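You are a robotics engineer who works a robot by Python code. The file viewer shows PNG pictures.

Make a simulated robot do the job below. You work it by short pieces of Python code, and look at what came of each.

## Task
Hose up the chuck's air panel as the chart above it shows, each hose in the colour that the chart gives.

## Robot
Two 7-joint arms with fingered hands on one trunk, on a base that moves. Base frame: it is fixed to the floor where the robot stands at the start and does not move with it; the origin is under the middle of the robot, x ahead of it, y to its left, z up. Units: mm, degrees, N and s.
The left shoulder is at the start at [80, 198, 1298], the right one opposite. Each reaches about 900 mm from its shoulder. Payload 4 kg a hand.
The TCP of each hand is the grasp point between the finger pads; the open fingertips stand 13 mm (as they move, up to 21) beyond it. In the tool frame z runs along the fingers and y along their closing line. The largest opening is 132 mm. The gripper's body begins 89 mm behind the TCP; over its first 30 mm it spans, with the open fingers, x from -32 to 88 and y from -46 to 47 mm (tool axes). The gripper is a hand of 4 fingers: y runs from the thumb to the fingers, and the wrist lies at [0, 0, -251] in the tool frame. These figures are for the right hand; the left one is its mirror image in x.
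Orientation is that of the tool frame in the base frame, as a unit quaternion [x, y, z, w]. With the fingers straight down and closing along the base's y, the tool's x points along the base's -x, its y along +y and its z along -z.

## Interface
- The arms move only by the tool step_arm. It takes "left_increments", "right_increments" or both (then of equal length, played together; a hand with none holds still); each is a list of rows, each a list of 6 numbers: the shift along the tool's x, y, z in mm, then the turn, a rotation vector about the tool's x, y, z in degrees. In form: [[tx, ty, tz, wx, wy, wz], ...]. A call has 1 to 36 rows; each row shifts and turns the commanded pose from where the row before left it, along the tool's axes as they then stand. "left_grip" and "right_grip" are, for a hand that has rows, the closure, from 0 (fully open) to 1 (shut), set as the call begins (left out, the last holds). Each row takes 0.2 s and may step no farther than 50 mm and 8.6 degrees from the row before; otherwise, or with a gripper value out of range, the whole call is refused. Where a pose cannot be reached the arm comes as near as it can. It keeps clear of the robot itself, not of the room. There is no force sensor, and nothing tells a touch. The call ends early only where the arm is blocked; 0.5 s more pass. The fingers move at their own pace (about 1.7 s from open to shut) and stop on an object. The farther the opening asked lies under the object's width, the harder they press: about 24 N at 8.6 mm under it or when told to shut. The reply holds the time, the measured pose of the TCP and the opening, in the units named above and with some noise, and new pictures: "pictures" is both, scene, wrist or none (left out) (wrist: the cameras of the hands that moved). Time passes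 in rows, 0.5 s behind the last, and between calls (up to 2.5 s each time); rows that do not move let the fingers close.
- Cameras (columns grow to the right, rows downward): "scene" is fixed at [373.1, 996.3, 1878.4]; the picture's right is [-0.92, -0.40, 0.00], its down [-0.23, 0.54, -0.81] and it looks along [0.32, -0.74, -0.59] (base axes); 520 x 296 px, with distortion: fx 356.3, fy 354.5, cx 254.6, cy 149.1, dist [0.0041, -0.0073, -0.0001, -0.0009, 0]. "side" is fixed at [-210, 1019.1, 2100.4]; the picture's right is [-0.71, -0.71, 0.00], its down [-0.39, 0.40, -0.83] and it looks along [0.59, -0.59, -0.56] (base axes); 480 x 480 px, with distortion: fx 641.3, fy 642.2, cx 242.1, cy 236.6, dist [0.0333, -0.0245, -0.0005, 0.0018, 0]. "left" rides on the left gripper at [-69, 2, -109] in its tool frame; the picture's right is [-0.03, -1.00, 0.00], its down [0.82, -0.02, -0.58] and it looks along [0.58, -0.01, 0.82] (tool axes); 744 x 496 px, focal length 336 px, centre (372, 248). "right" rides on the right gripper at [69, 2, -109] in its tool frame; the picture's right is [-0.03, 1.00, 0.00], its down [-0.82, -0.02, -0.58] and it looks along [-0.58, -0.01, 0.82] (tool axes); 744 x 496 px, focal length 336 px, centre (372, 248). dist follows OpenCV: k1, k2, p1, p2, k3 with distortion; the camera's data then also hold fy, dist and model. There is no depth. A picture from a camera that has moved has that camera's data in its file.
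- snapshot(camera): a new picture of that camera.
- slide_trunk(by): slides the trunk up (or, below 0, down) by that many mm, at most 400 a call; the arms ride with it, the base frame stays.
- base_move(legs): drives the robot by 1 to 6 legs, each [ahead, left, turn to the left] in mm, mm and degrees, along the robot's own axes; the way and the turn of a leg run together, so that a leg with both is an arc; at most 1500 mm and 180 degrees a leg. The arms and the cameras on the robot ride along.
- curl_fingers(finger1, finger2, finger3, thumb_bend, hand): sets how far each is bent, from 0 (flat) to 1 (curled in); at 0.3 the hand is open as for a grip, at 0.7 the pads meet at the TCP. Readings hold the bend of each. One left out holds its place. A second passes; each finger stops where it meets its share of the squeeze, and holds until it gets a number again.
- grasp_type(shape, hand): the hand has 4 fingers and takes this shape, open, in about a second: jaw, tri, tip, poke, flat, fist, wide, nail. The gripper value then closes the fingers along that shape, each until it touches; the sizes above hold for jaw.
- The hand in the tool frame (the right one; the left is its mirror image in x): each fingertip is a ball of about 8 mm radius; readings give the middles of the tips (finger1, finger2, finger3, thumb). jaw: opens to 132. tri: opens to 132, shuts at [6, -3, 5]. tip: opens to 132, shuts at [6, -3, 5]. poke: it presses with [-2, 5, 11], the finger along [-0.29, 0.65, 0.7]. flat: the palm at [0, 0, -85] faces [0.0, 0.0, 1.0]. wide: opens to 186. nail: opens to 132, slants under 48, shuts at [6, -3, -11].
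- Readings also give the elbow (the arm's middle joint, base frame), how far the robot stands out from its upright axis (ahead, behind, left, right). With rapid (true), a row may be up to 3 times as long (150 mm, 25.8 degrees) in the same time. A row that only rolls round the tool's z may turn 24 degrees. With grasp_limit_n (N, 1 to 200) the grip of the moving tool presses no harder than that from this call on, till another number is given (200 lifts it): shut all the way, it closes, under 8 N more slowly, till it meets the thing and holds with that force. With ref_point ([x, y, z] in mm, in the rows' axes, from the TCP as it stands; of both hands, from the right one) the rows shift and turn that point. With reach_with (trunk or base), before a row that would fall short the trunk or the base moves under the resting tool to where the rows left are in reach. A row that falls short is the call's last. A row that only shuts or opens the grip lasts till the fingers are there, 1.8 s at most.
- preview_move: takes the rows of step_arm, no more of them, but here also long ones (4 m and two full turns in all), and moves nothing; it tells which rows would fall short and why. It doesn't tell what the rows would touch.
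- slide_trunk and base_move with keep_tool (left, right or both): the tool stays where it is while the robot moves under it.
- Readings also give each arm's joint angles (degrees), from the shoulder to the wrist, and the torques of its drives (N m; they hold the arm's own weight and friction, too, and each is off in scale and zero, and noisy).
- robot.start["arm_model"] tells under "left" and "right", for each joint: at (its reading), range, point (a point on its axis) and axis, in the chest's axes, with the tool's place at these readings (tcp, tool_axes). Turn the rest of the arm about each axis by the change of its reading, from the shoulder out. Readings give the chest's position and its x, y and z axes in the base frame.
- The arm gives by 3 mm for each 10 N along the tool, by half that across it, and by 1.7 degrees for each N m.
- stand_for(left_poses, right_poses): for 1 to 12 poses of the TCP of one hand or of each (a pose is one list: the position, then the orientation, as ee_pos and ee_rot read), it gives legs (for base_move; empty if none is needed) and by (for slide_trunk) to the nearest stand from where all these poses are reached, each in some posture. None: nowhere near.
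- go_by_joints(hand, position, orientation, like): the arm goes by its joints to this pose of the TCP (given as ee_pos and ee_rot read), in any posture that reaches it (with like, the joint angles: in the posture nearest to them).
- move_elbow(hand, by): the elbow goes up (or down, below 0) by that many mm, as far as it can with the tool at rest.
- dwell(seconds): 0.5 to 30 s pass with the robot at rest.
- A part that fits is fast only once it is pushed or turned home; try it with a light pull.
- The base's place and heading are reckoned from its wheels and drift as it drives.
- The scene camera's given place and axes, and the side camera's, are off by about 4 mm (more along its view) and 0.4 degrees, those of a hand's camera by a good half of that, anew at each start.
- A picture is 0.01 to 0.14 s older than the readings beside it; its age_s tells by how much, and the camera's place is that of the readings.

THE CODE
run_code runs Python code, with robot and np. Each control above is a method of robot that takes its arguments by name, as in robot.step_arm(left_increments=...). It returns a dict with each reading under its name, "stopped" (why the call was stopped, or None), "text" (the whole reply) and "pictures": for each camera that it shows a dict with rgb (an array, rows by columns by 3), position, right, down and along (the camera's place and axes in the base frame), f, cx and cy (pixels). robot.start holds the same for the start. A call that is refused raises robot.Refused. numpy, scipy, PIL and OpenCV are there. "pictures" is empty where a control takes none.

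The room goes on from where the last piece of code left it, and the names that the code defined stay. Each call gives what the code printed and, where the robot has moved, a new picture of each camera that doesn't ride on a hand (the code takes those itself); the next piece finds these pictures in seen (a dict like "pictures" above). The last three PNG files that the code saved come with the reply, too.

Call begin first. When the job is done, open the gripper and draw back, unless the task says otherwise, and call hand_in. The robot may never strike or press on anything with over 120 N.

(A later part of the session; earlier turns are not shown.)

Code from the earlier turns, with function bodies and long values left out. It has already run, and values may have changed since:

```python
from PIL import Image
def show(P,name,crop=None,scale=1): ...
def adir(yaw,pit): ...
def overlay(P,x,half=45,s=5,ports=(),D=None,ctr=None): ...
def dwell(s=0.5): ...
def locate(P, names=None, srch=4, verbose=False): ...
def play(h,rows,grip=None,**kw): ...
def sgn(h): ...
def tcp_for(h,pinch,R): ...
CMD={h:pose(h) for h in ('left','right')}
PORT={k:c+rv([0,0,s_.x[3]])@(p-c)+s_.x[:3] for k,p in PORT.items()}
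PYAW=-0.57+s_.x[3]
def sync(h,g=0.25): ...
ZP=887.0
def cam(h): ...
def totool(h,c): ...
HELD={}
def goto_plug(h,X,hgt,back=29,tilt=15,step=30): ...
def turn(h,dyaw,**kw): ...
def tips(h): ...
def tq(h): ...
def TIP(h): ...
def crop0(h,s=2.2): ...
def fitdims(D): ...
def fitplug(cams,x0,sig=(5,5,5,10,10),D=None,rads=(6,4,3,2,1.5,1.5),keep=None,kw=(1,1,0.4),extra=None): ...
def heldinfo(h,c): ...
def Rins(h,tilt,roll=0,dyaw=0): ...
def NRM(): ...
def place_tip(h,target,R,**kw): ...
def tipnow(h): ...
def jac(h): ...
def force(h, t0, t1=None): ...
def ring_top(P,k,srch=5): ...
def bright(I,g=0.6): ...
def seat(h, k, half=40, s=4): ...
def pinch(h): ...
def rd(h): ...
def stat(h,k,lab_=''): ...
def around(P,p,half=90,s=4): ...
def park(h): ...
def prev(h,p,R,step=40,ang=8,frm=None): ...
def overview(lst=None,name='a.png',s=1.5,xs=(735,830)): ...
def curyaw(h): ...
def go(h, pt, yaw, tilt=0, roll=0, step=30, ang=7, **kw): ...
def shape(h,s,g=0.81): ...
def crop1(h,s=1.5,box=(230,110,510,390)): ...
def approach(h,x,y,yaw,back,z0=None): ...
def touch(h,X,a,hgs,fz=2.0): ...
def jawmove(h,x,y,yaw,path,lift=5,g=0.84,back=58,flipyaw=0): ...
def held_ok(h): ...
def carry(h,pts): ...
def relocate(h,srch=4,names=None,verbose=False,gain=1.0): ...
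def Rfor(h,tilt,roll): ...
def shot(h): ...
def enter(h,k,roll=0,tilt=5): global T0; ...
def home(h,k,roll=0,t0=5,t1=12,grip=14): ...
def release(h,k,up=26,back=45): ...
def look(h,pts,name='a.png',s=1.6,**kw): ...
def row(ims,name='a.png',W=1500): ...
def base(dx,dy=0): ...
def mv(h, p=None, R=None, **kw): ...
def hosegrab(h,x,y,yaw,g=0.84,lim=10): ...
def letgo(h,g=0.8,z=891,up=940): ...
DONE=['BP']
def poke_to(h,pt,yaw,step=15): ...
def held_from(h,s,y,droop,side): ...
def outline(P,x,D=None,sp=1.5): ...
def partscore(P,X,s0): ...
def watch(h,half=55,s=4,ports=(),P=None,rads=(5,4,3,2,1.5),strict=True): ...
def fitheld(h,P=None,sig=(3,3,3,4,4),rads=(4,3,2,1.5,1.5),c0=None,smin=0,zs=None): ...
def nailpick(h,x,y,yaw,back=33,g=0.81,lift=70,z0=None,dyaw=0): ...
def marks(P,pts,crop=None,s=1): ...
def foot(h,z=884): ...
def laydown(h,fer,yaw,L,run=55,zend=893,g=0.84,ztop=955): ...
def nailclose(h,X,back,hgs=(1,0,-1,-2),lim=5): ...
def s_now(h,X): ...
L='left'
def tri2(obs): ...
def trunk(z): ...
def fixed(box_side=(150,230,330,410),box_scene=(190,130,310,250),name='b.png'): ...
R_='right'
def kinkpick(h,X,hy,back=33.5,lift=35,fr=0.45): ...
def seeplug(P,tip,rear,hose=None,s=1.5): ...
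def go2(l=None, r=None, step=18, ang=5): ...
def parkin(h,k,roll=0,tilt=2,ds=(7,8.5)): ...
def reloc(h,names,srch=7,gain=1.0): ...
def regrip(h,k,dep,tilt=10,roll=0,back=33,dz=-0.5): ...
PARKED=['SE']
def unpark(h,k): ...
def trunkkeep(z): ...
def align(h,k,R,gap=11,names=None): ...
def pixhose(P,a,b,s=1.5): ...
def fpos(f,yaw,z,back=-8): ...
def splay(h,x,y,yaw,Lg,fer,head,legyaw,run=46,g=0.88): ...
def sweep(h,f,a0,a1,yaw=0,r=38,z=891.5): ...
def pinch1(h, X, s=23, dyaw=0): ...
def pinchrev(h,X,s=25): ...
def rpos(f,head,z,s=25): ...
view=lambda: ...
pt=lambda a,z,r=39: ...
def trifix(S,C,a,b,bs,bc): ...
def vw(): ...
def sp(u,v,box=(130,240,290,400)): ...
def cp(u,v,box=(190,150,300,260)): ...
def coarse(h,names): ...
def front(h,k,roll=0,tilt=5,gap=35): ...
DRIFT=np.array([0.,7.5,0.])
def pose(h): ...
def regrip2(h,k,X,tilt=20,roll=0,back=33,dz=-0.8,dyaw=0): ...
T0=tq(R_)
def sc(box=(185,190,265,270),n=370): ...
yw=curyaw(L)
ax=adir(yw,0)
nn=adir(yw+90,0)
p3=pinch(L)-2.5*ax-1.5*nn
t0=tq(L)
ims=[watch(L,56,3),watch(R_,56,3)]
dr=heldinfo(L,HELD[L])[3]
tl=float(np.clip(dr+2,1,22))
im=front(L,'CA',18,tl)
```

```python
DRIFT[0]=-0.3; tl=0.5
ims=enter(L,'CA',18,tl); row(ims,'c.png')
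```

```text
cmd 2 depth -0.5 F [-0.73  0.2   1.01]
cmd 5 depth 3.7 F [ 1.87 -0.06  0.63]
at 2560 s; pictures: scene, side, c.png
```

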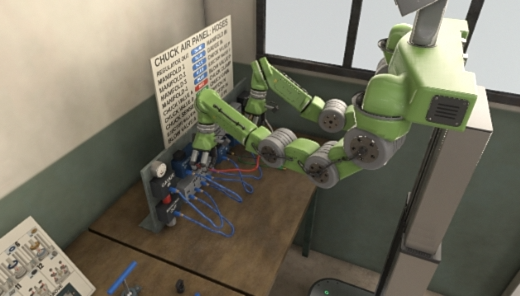

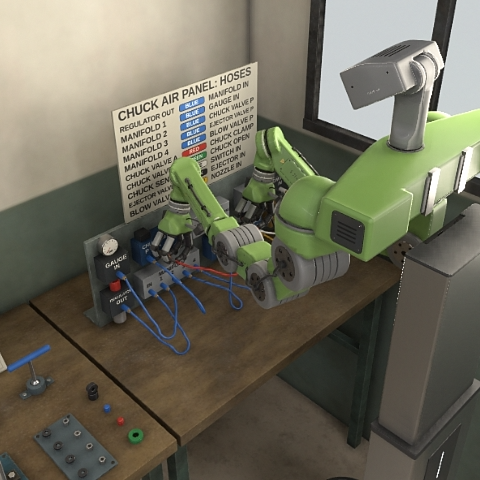

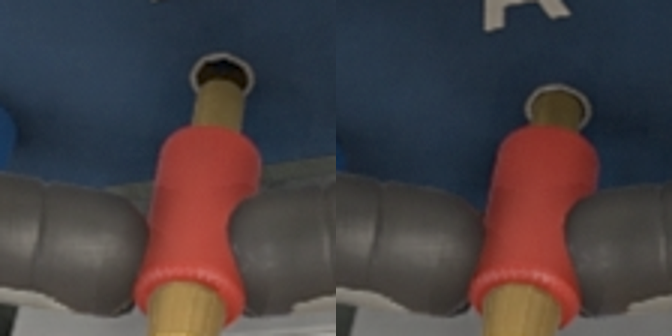

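```python
def home2(h,k,roll=0,t0=5,t1=12,grip=14,keep=0.3):
    s,y,z,dr,sd_=heldinfo(h,HELD[h]); m=np.array([TIP(h)[0],y,z]); log=[]; ims=[]
    def at(d,f,lev=1.0):
        R=Rins(h,t0+(t1-t0)*f,roll,dyaw=-sgn(h)*sd_*(1-f*(1-keep))); tt,a=totool(h,HELD[h]); pa=PORT[k]+(d-s)*NRM()-R@m; pb=PORT[k]+d*NRM()-Rfor(h,t0,roll)@(tt-m)-R@m
        mv(h,lev*pa+(1-lev)*pb,R,step=4,ang=3,tol=30,check=False); dep=s-(PORT[k]-rd(h))@NRM(); F=force(h,T0); log.append('%g:%.1f/%.0fN'%(d,dep,F[0])); return dep,F[0]
    play(h,[[0]*6]*2,grip=1.0,grasp_limit_n=grip)
    at(7,0.2,0.6); dep,F=at(9,0.45); ims.append(shot(h))
    if dep<2 and F>7: print(log); row(ims,'c.png'); raise RuntimeError('not entering')
    d=9; n_home=0
    while d<29:
        d+=2; dep,F=at(d,0.75 if d==11 else 1.0)
        if dep>12.6 and F>9: n_home+=1
        if n_home>=2 or F>24: break
    ims.append(shot(h)); print('push',log); log=[]
    for dd in (15,11,9,7):
        dep,F=at(dd,1.0)
        if F<-4: break
    ims.append(shot(h)); at(13.5,1.0); print('pull',log); return ims
ims=home2(L,'CA',18,tl,6); row(ims,'c.png')
```

```text
push ['7:4.7/2N', '9:6.9/3N', '11:8.7/3N', '13:9.8/5N', '15:9.2/7N', '17:10.9/9N', '19:13.4/6N', '21:13.7/9N', '23:14.2/11N', '25:15.3/13N']
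pull ['15:15.3/1N', '11:14.3/-7N', '13.5:14.1/-3N']
at 2569 s; pictures: scene, side, c.png
```

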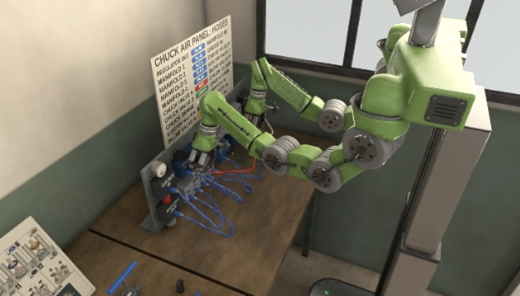

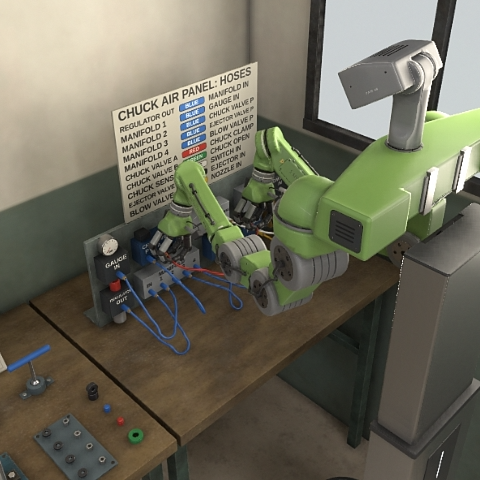

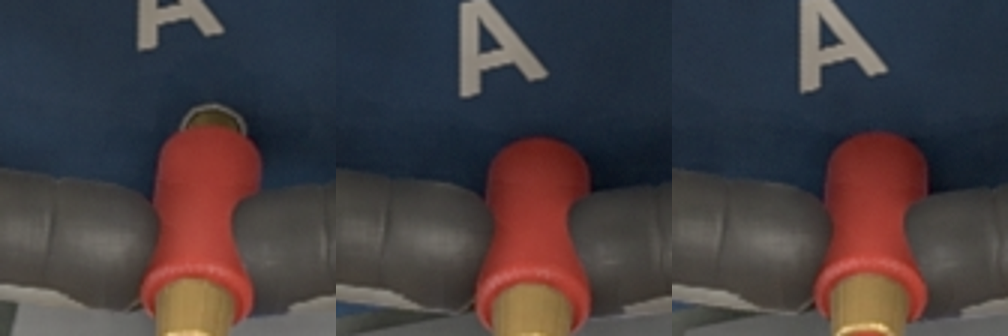

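```python
P,im=release(L,'CA'); row([im,Image.fromarray(P['rgb'])],'a.png')
go(L,[885,170,1135],0,6,5,step=20); go(L,[875,270,1135],0,6,0,step=25)
carry(R_,[(875,0,1110,0,4,4),(895,11,1078,0,5,0)])
watch(R_); dr=heldinfo(R_,HELD[R_])[3]; tl=float(np.clip(dr+1,1,22))
im=front(R_,'CL',0,tl)
row([im,crop1(R_,1.2)],'c.png'); print(tl, CMD[R_][0]-pose(R_)[0])
```

```text
CA seated depth 12.8 q 0.81 ports 1
held q 0.99 s 33.8 y -0.2 z -7.9 droop 4.2 side 1.5
coarse (2, 0)
ports 2 shift [-0.7  -0.07 -0.97]
held q 0.89 s 33.9 y -0.2 z -7.7 droop 4.1 side 1.4
align CL [([0.1, -0.6, -0.2], 2), ([-0.4, -0.0, -1.0], 2), ([-0.2, -0.9, -0.4], 2)]
held q 0.89 s 34.0 y -0.1 z -7.5 droop 4.2 side 1.4
tip moved in hand [-0.09 -0.01  0.27]
5.199730269480585 [ 0.    0.18 -0.55]
at 2581 s; pictures: scene, side, a.png, c.png
```

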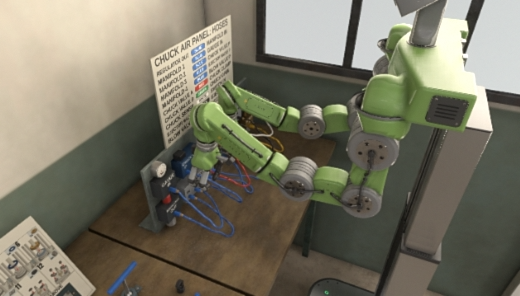

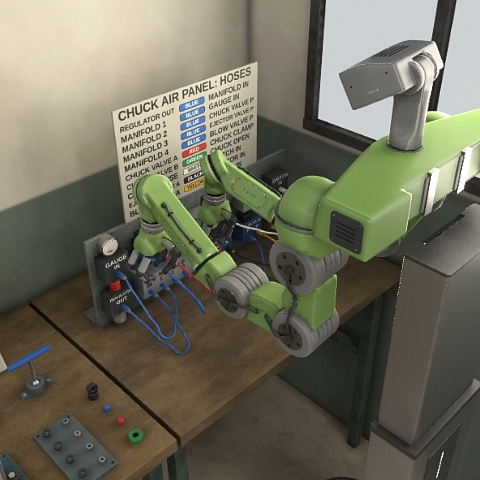

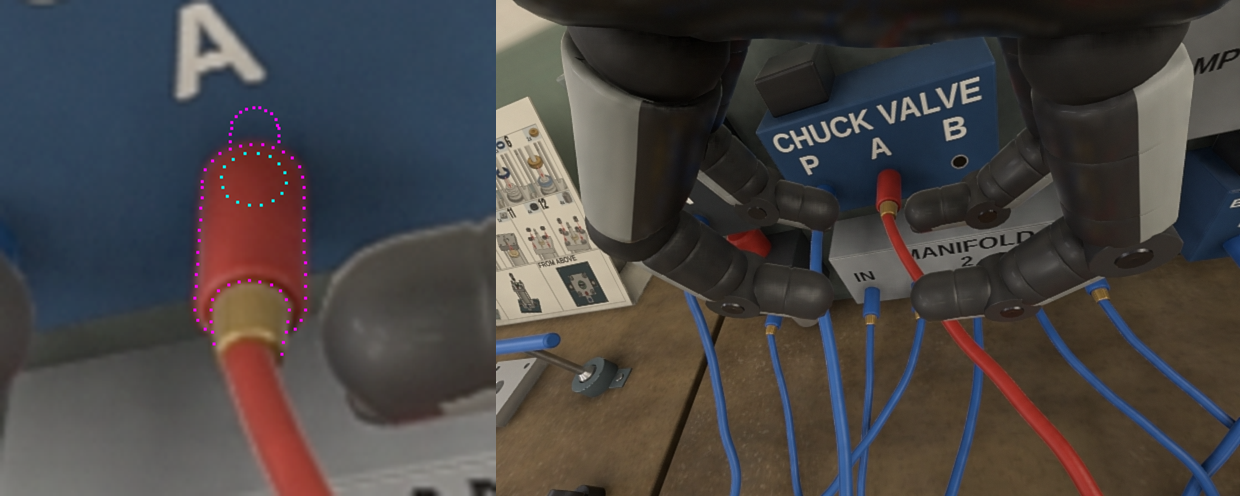

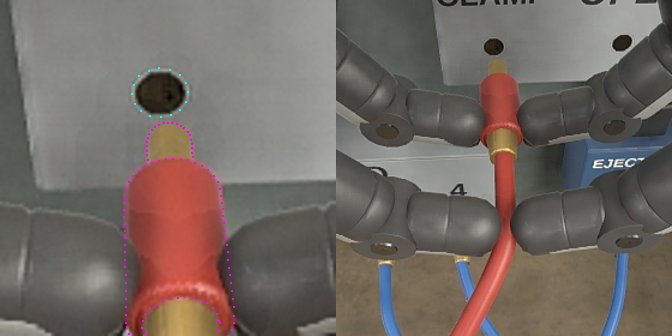

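```python
ims=enter(R_,'CL',0,tl); row(ims,'c.png')
```

```text
cmd 2 depth 2.3 F [-0.17  0.03  0.62]
cmd 5 depth 3.4 F [ 3.92  0.5  -0.45]
at 2583 s; pictures: scene, side, c.png
```

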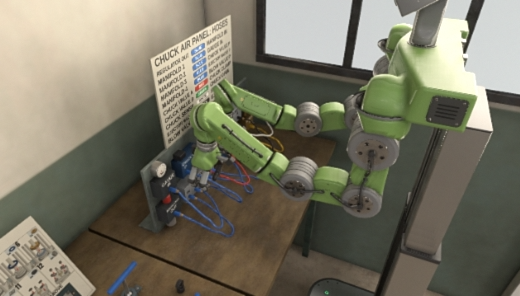

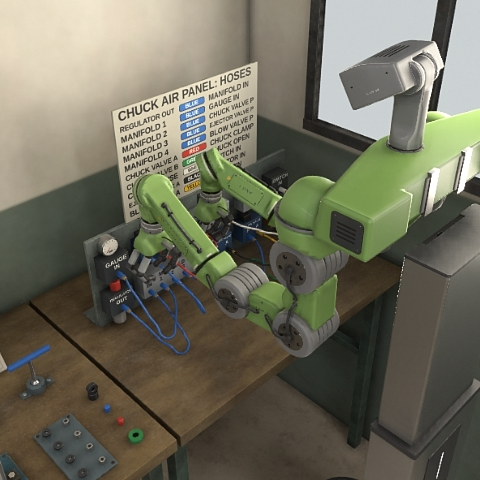

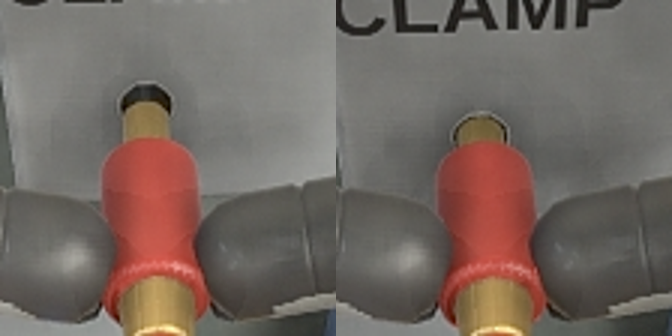

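```python
play(R_,[[0]*6]*2,grip=1.0,grasp_limit_n=10); s=heldinfo(R_,HELD[R_])[0]; R=Rfor(R_,4.2,0); ims=[]
for d in (7,9):
    place_tip(R_,PORT['CL']+d*NRM(),R,step=3,tol=9); F=force(R_,T0); print('cmd %.1f depth %.1f F'%(d,s-(PORT['CL']-rd(R_))@NRM()),F); ims.append(shot(R_))
    if F[0]>8: break
row(ims,'c.png')
```

```text
cmd 7.0 depth 4.0 F [ 6.45  0.68 -0.47]
cmd 9.0 depth 6.0 F [3.25 0.28 0.5 ]
at 2585 s; pictures: scene, side, c.png
```

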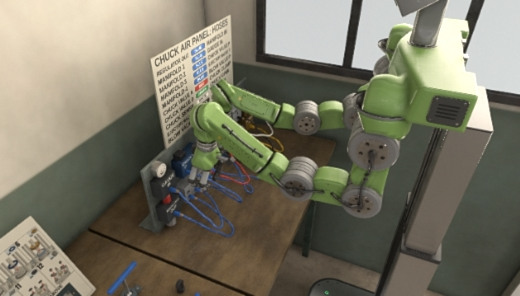

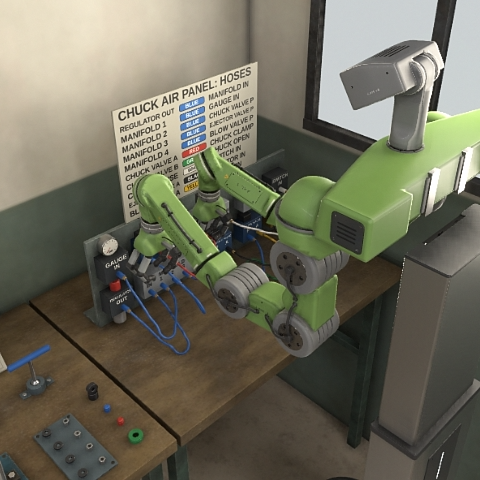

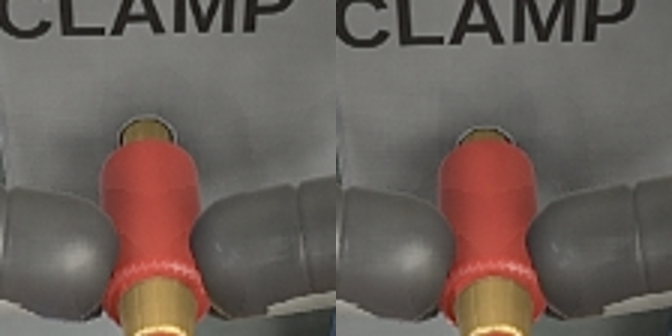

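```python
h=R_; k='CL'
place_tip(h,PORT[k]+10*NRM(),R,step=3,tol=9); print(s-(PORT[k]-rd(h))@NRM(),force(h,T0))
play(h,[[0]*6],grip=0.815,grasp_limit_n=20); ims=[shot(h)]; p,R=CMD[h]; mv(h,p-R[:,2]*26-4*NRM(),step=8,tol=5); mv(h,CMD[h][0]-40*NRM()+[0,0,12],step=20,tol=5); sync(h,0.4); PARKED.append(k)
free=[n for n in PORT if n not in DONE and n not in PARKED]
PR=locate(cam(h),names=free,srch=6); X,q=fitplug([PR],np.r_[PORT[k]+7*NRM(),PYAW,0],sig=(3,.3,.15,2,2),keep=lambda ci,P,l,u:l[:,0]<-9); print(X-np.r_[PORT[k],0,0],q,PR['nports'])
ims.append(overlay(PR,X,56,3,ports=[PORT[k]],ctr=PORT[k]-15*NRM())); row(ims,'c.png')
go(R_,[880,-20,1135],0,4,0,step=20)
base(-115,-85); print(pinch(L),pinch(R_))
c1=look(R_,[(725,-150,1090,0),(700,-170,1000,0)],name='a.png',s=2.0,x0=560,x1=990,y0=-400,y1=100); PB=c1[-1]; show(PB,'b.png',scale=1.5)
```

```text
7.235006420512107 [6.99 1.04 0.36]
[ 6.97 -0.06 -0.   -1.14  0.5 ] 0.8200000000000003 1
base [192.5, -32.5, 0.0] chest [192.4, -35.0, 1404.4]
[ 758.21  181.09 1135.93] [ 764.11 -109.23 1135.75]
at 2596 s; pictures: scene, side, c.png, a.png, b.png
```

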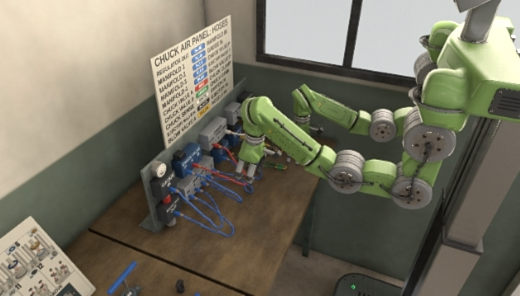

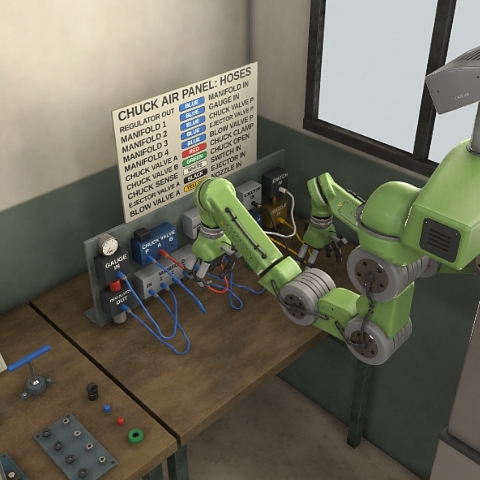

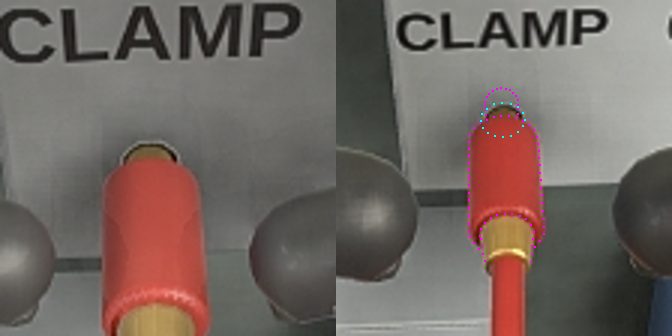

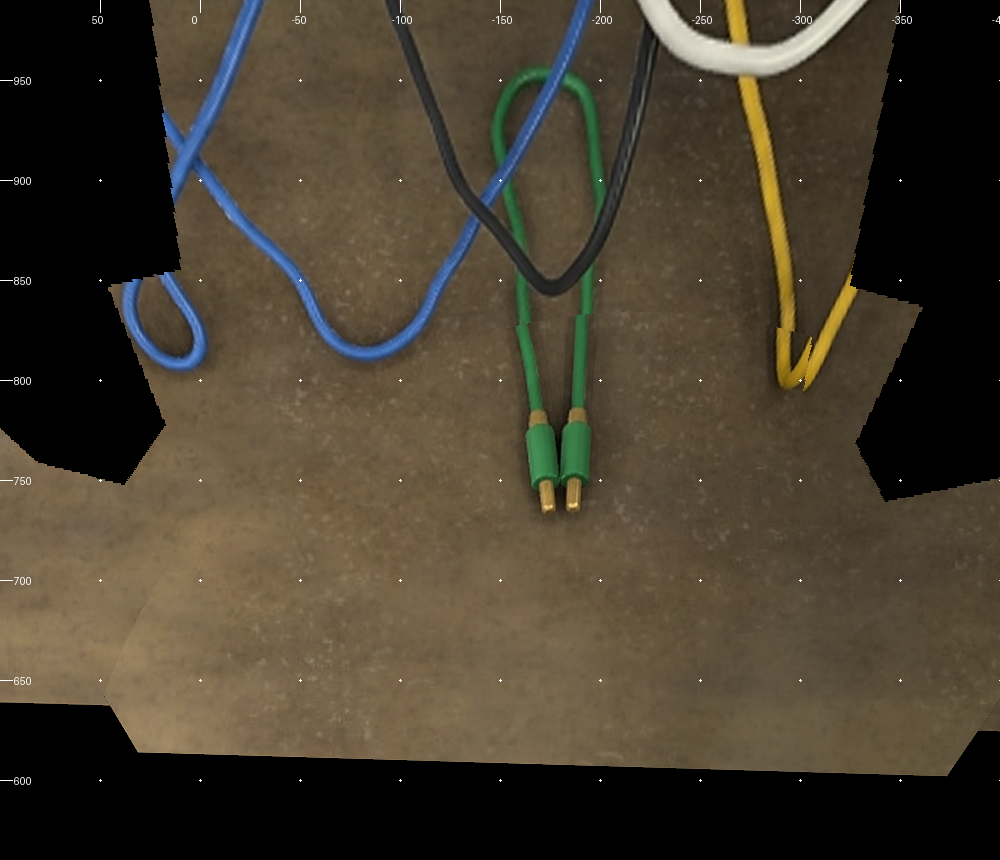

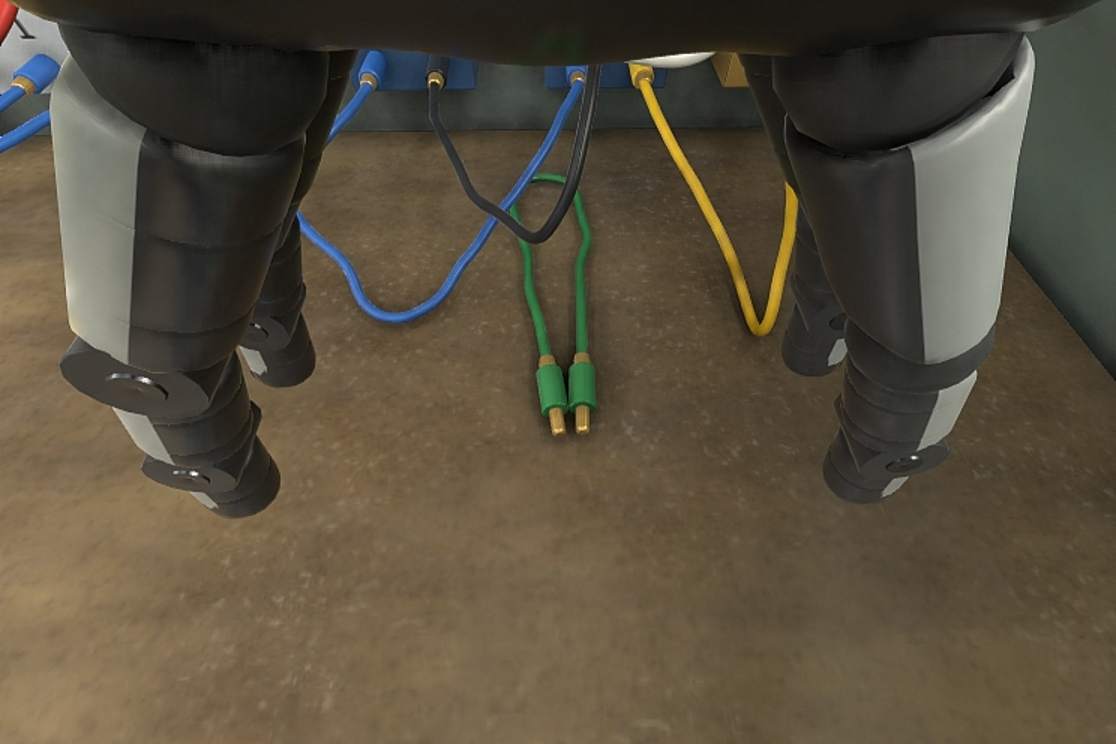

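```python
shape(R_,'nail',0.66); go(R_,[735,-179,950],0); go(R_,[758,-179,915],0,step=12); P=cam(R_)
Xa,qa=fitplug([P],[734,-173,ZP,-174,0],sig=(4,4,0.2,6,0.5)); Xb,qb=fitplug([P],[734,-186,ZP,177,0],sig=(4,4,0.2,6,0.5)); print(Xa,qa,Xb,qb)
ca=Xa[:3]-26*adir(Xa[3],0); cb=Xb[:3]-26*adir(Xb[3],0); c=(ca+cb)/2; print(ca,cb); show(P,'c.png',scale=1.5)
```

```text
[ 734.33 -174.6   887.01 -173.25   -0.01] 0.9257495663486994 [ 735.21 -186.52  887.01  177.29   -0.07] 0.9414278322022136
[ 760.15 -171.55  887.01] [ 761.18 -187.75  887.01]
at 2602 s; pictures: scene, side, c.png
```

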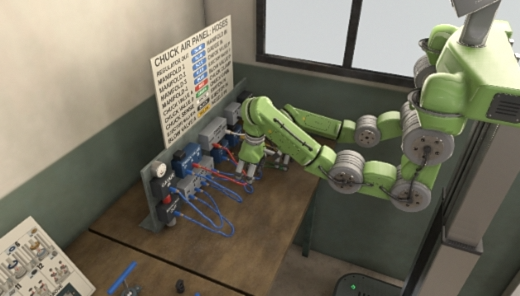

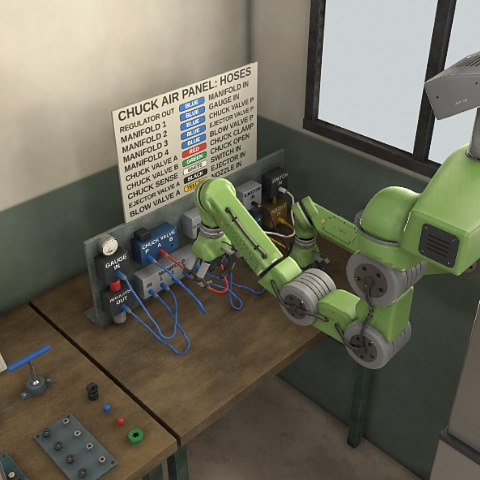

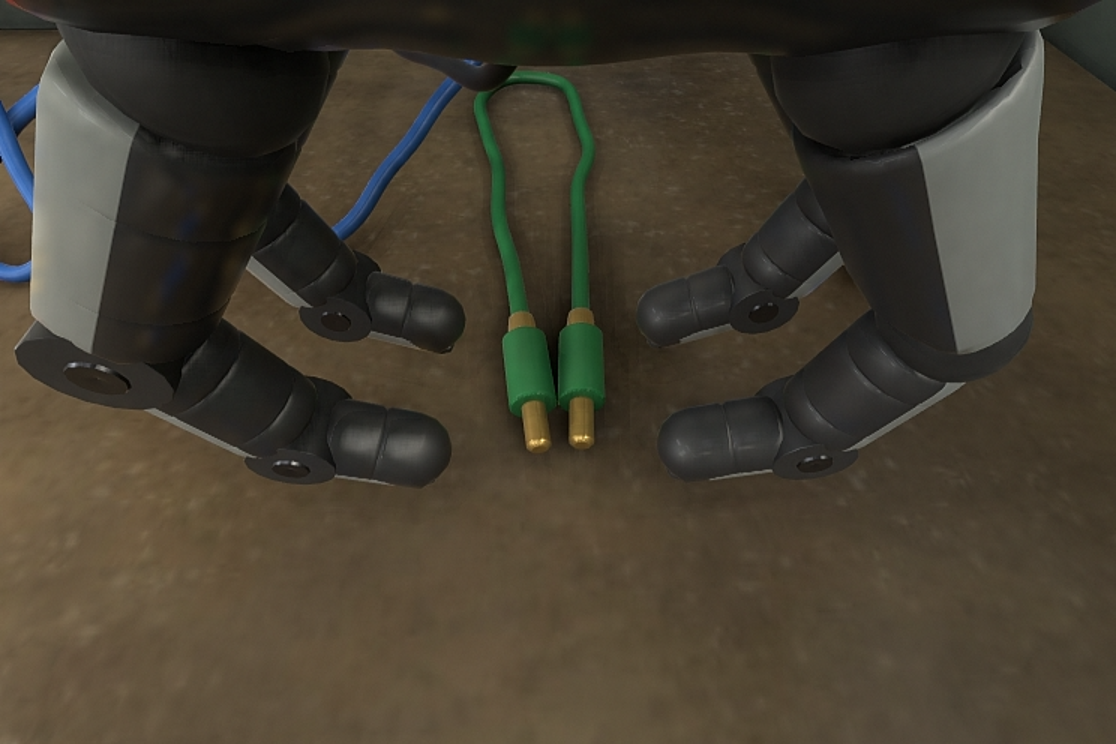

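```python
Xc=np.array([757,c[1],ZP,2,0.]); nailclose(R_,Xc,0,hgs=(2,1,0,-1)); ims=[crop1(R_,0.8,(130,40,600,450))]
go(R_,[757,c[1],890],2,step=4); go(R_,[705,c[1]-2,890],2,step=10); ims.append(crop1(R_,0.8,(130,40,600,450)))
go(R_,[648,c[1]-4,890],2,step=10); ims.append(crop1(R_,0.8,(130,40,600,450))); row(ims,'c.png'); print(tips(R_)[:,1])
```

```text
down at -1 [np.float64(-0.0), np.float64(-0.7), np.float64(-1.3), np.float64(-3.5)]
[  5.6  20.9 -22.1 -10.9]
[  4.   18.6 -19.1  -7.6]
at 2613 s; pictures: scene, side, c.png
```

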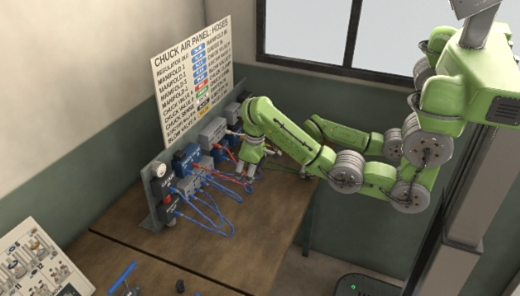

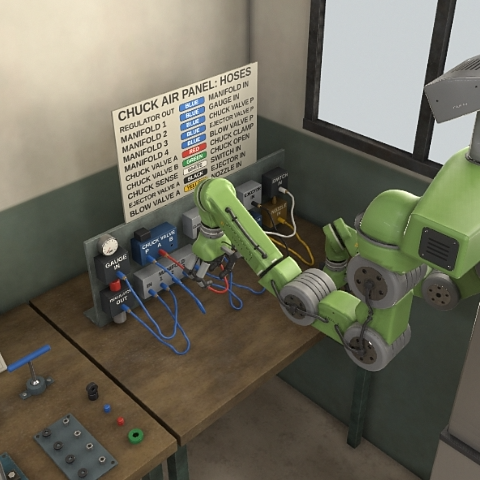

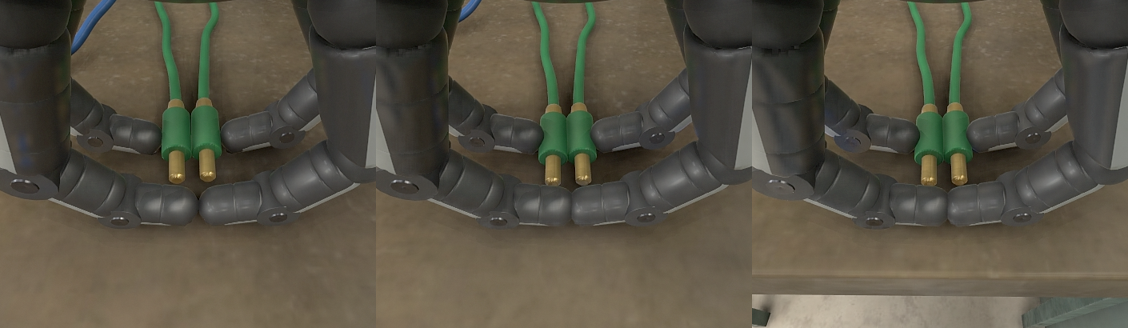

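```python
y0=c[1]-4
go(R_,[648,y0,887.5],2,step=3); play(R_,[[0]*6],grip=0.66,grasp_limit_n=20); go(R_,[648,y0,900],2,step=6); go(R_,[688,y0,900],2,step=10)
ims=[crop1(R_,0.7,(130,40,600,450))]
nailclose(R_,np.array([688,y0,ZP,2,0.]),0,hgs=(1,0,-1),lim=6); ims.append(crop1(R_,0.7,(130,40,600,450)))
def bp(x,y,yaw,z=893): return [x+36*np.cos(np.radians(yaw)),y+36*np.sin(np.radians(yaw)),z]
go(R_,bp(652,y0,2),2,step=4); go(R_,bp(598,y0,2),2,step=10); ims.append(crop1(R_,0.7,(130,40,600,450)))
go(R_,bp(606,-172,45),45,step=10,ang=4); ims.append(crop1(R_,0.7,(130,40,600,450))); row(ims,'c.png'); show(cam(R_),'a.png')
```

```text
down at 0 [np.float64(-3.3), np.float64(-3.8)]
[ 20.3  11.2 -13.4 -20.1]
at 2629 s; pictures: scene, side, c.png, a.png
```

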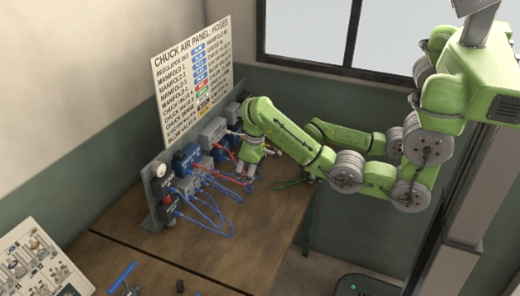

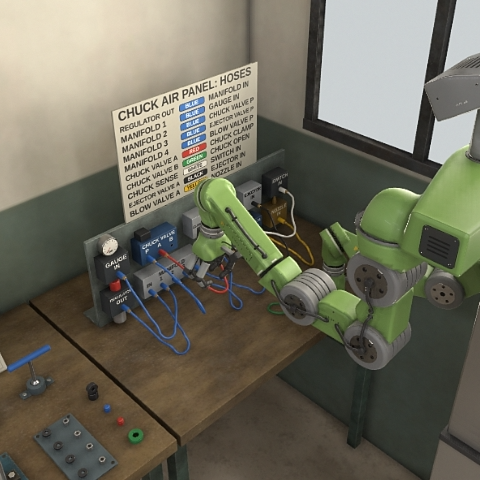

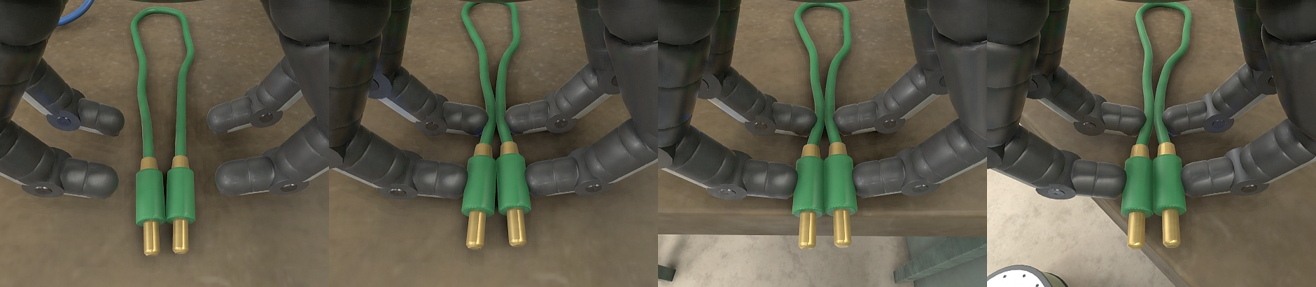

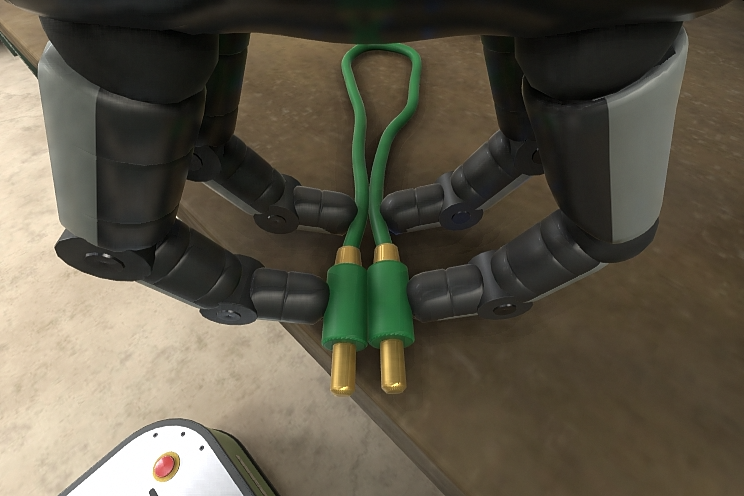

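```python
go(L,[750,260,1136],0)
go(R_,bp(660,-150,90),90,step=10,ang=4); go(R_,bp(712,-95,125),125,step=10,ang=4); go(R_,bp(748,-30,152),152,step=10,ang=4); a=Image.fromarray(cam(R_)['rgb'])
go(R_,bp(748,-30,152,887.5),152,step=3); play(R_,[[0]*6],grip=0.66,grasp_limit_n=20); b=Image.fromarray(cam(R_)['rgb']); row([a,b],'c.png')
p=pinch(R_); go(R_,[p[0],p[1],935],152,step=12); go(R_,[690,-50,960],100); go(R_,[680,-50,990],0)
c1=look(R_,[(680,-30,1010,0)],name='a.png',s=2.4,x0=560,x1=860,y0=-220,y1=180); PB=c1[-1]
```

```text
at 2652 s; pictures: scene, side, c.png, a.png
```

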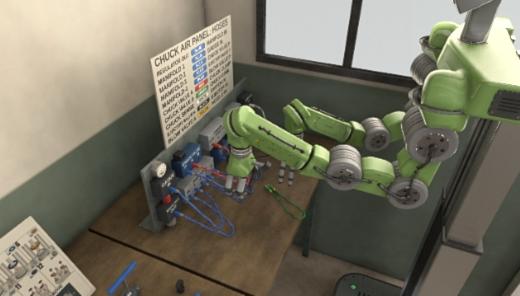

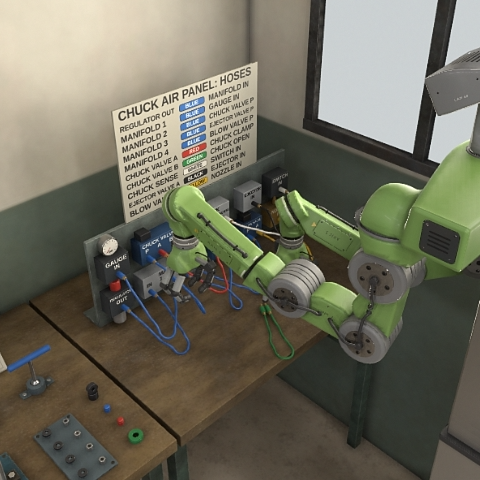

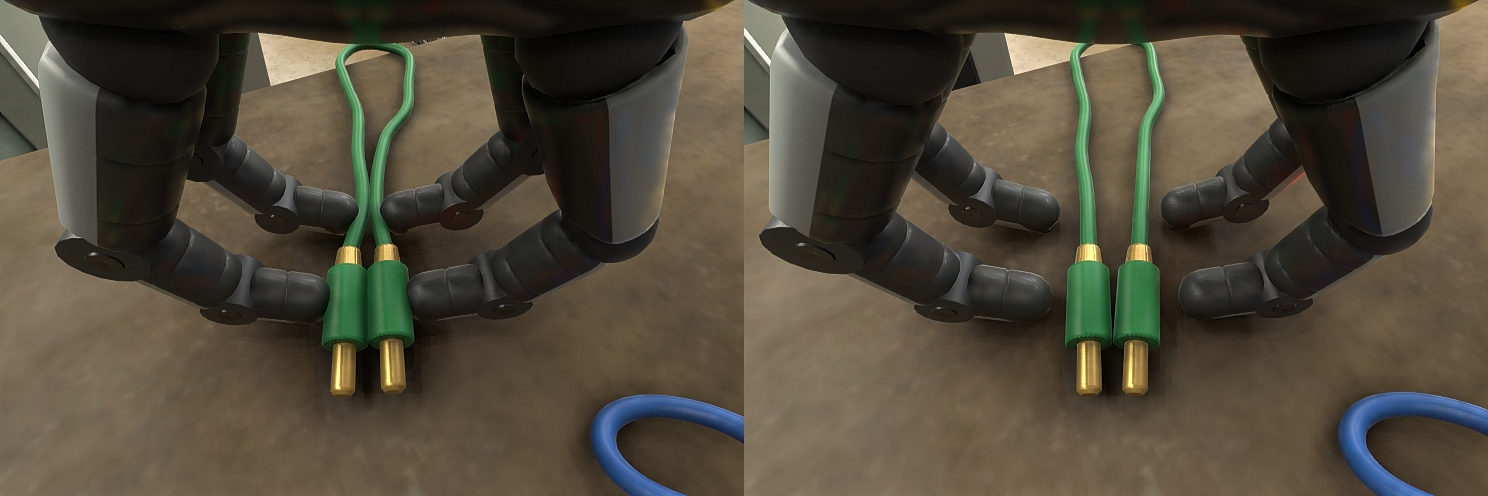

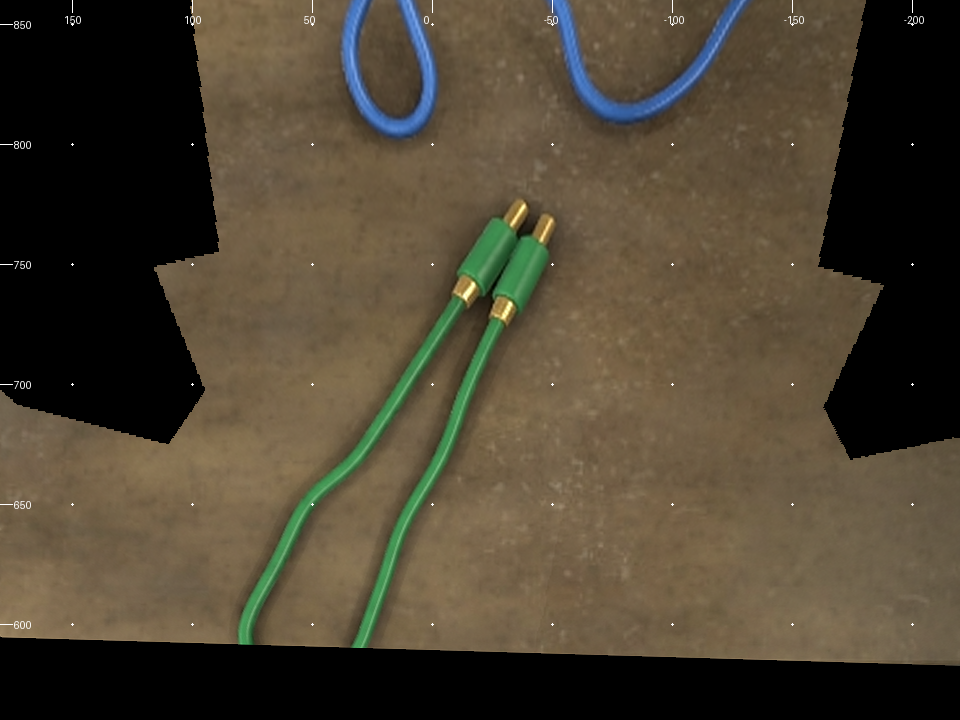

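```python
ims=hosegrab(R_,672,-6,-24,g=0.86,lim=8); print(tips(R_)[:,1])
go(R_,[672,-6,895],-24,step=6); go(R_,[670,-55,895],-35,step=8,ang=3); ims.append(crop1(R_,0.8,(130,40,600,450)))
go(R_,[665,-100,895],-44,step=8,ang=3); ims.append(crop1(R_,0.8,(130,40,600,450))); row(ims,'c.png')
S,C=fixed(box_side=(220,260,340,380),box_scene=(240,160,320,240))
```

```text
down at 0.0 Fz -3.0
[ 7.8  6.3 -8.  -3.9]
at 2667 s; pictures: scene, side, c.png, b.png
```

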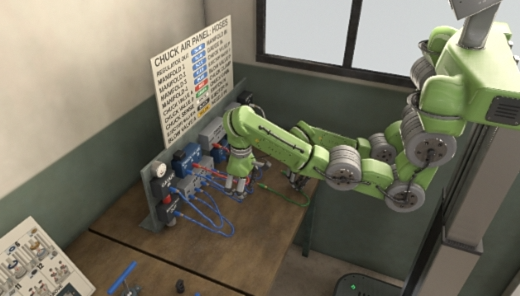

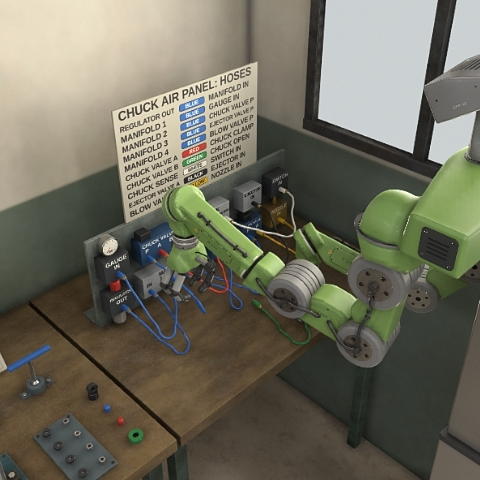

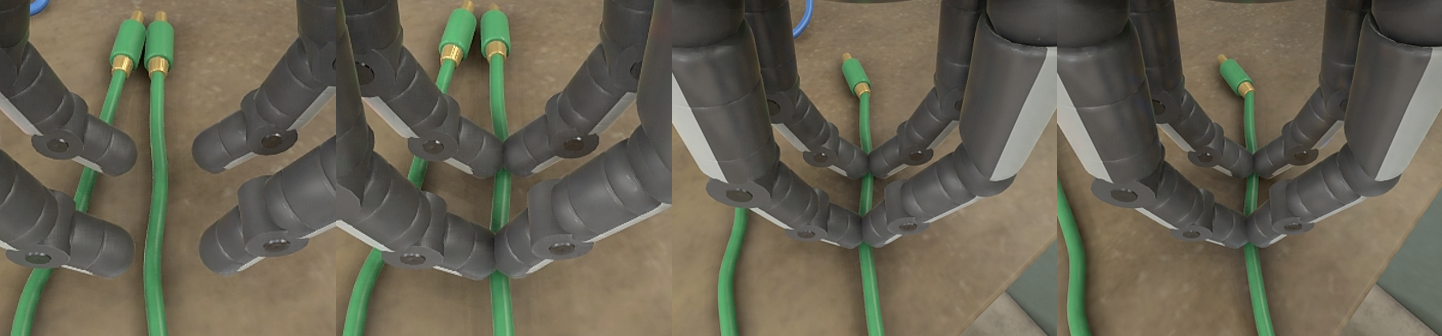

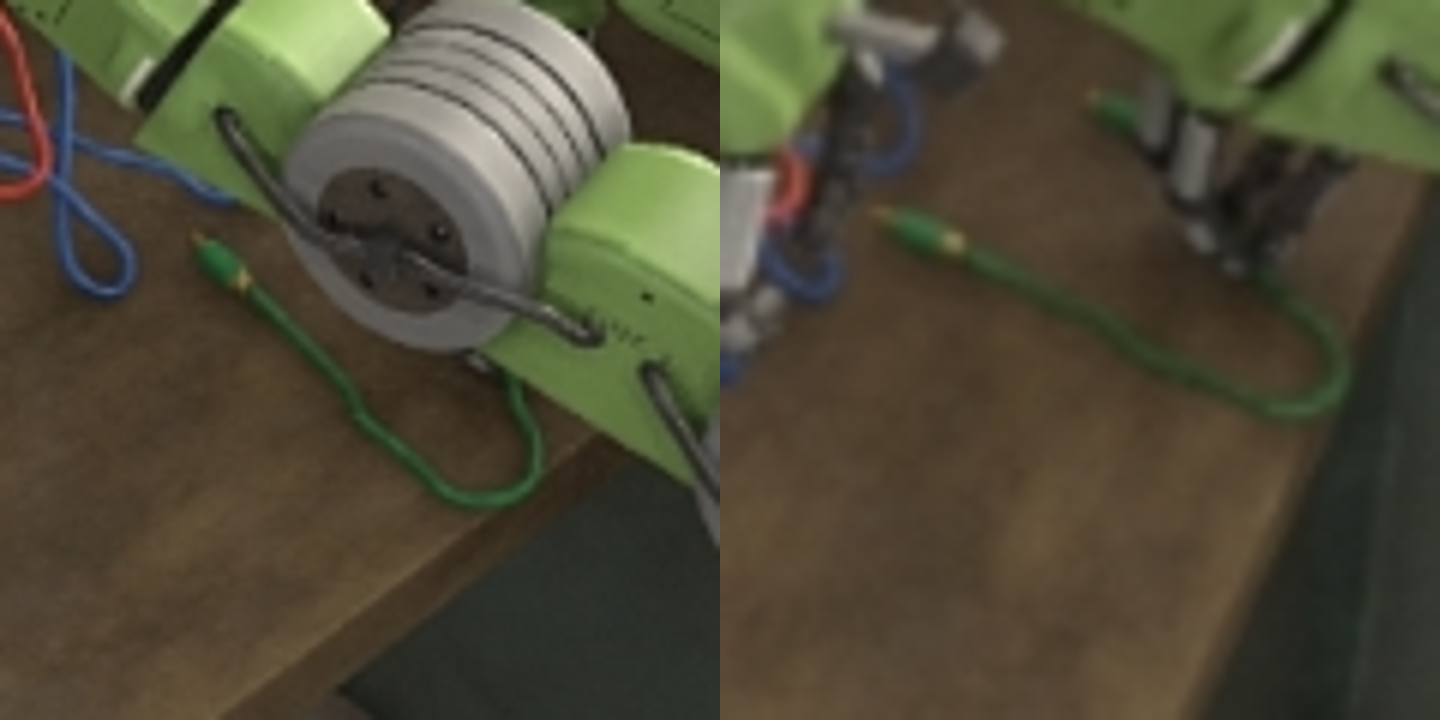

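```python
go(R_,[665,-100,888.5],-44,step=4); play(R_,[[0]*6],grip=0.86); go(R_,[665,-100,940],-44,step=10)
c1=look(R_,[(690,-90,1000,-15)],name='a.png',s=2.4,x0=560,x1=860,y0=-260,y1=120); PB=c1[-1]; show(PB,'c.png',scale=1.5)
```

```text
at 2673 s; pictures: scene, side, a.png, c.png
```

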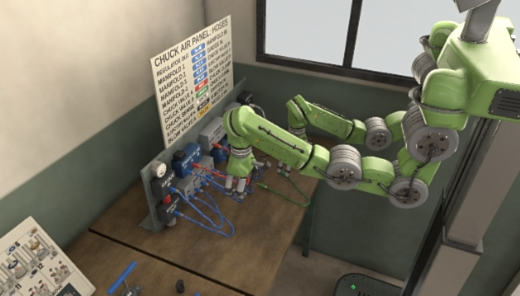

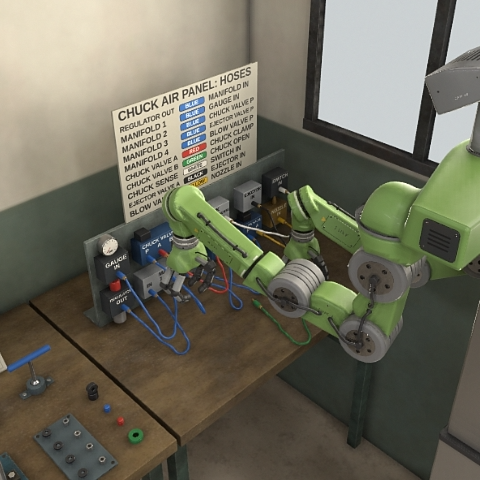

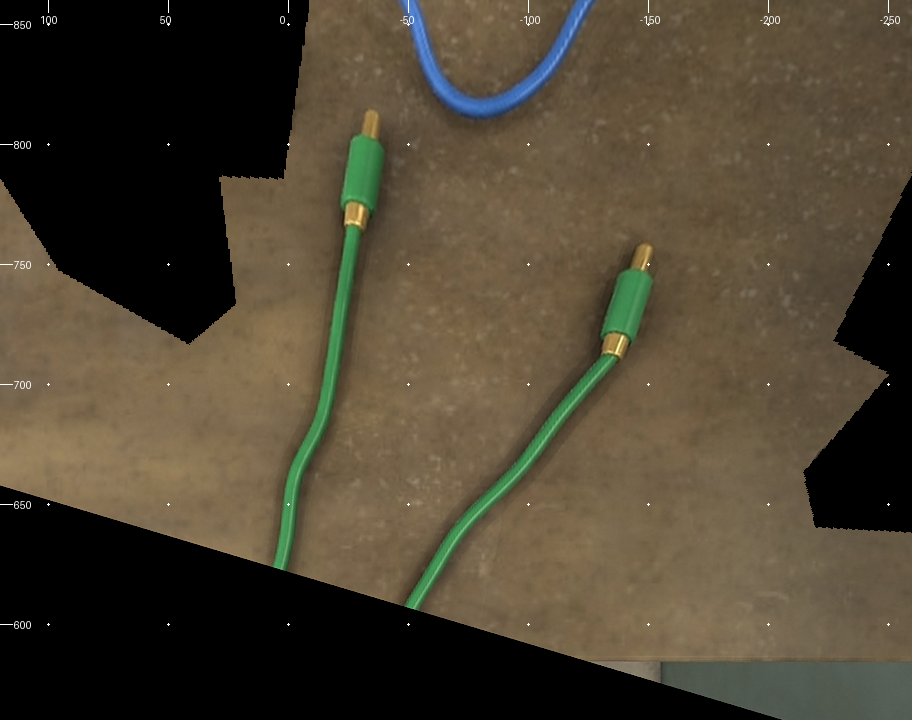

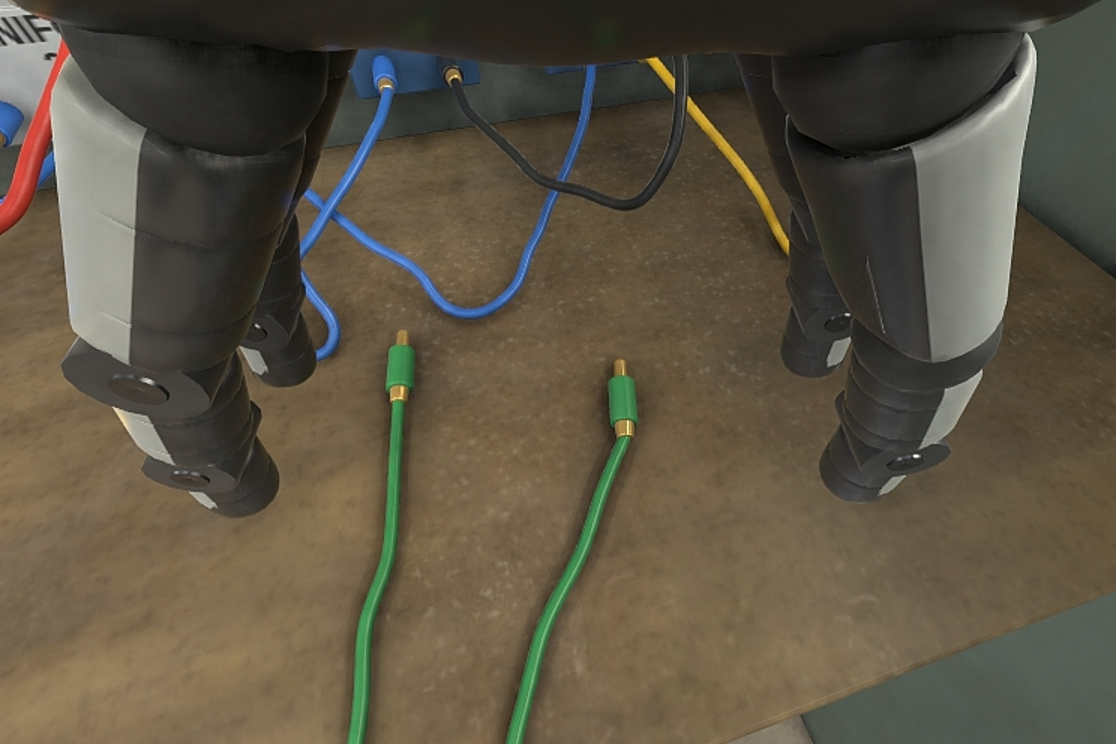

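```python
X1,h1=seeplug(PB,(402,331),(398,402),(392,520)); X2,h2=seeplug(PB,(619,360),(626,437),(590,525))
shape(R_,'nail',0.79); go(R_,[680,-200,1000],-15,0,5)
shape(L,'nail',0.81); go(L,[735,60,1120],0); go(L,[730,-5,1060],-5); go(L,[740,-20,975],-10)
ims=nailpick(L,X1[0],X1[1],X1[3],back=34,lift=18,z0=70); row(ims,'b.png'); p=pinch(L); print(p)
carry(L,[(p[0]-6,p[1]+26,912,-3,0,-16)])
go(R_,[700,-135,965],-28); P=cam(R_); show(P,'c.png',scale=1.5)
```

```text
plug [811.55 -34.93 887.    -8.92   0.02] q 0.86 hose -9.225074518425783
plug [ 756.4  -148.57  887.    -17.49    0.  ] q 0.84 hose -39.94324561082719
plug [810.19 -35.6  887.01  -9.6    0.05] q 0.80
plug [810.21 -35.34 887.03  -9.7    0.09] q 0.74
down at -2 [np.float64(-1.5), np.float64(-2.1), np.float64(-2.9), np.float64(-5.4)]
held q 0.90 s 34.3 y -0.2 z -10.8 droop 0.2 side 2.0
held q 0.90 s 34.3 y -0.2 z -10.9 droop 0.3 side 2.0
[  7.4  13.1 -12.9 -10.1]
[776.69 -29.61 903.  ]
at 2695 s; pictures: scene, side, b.png, c.png
```

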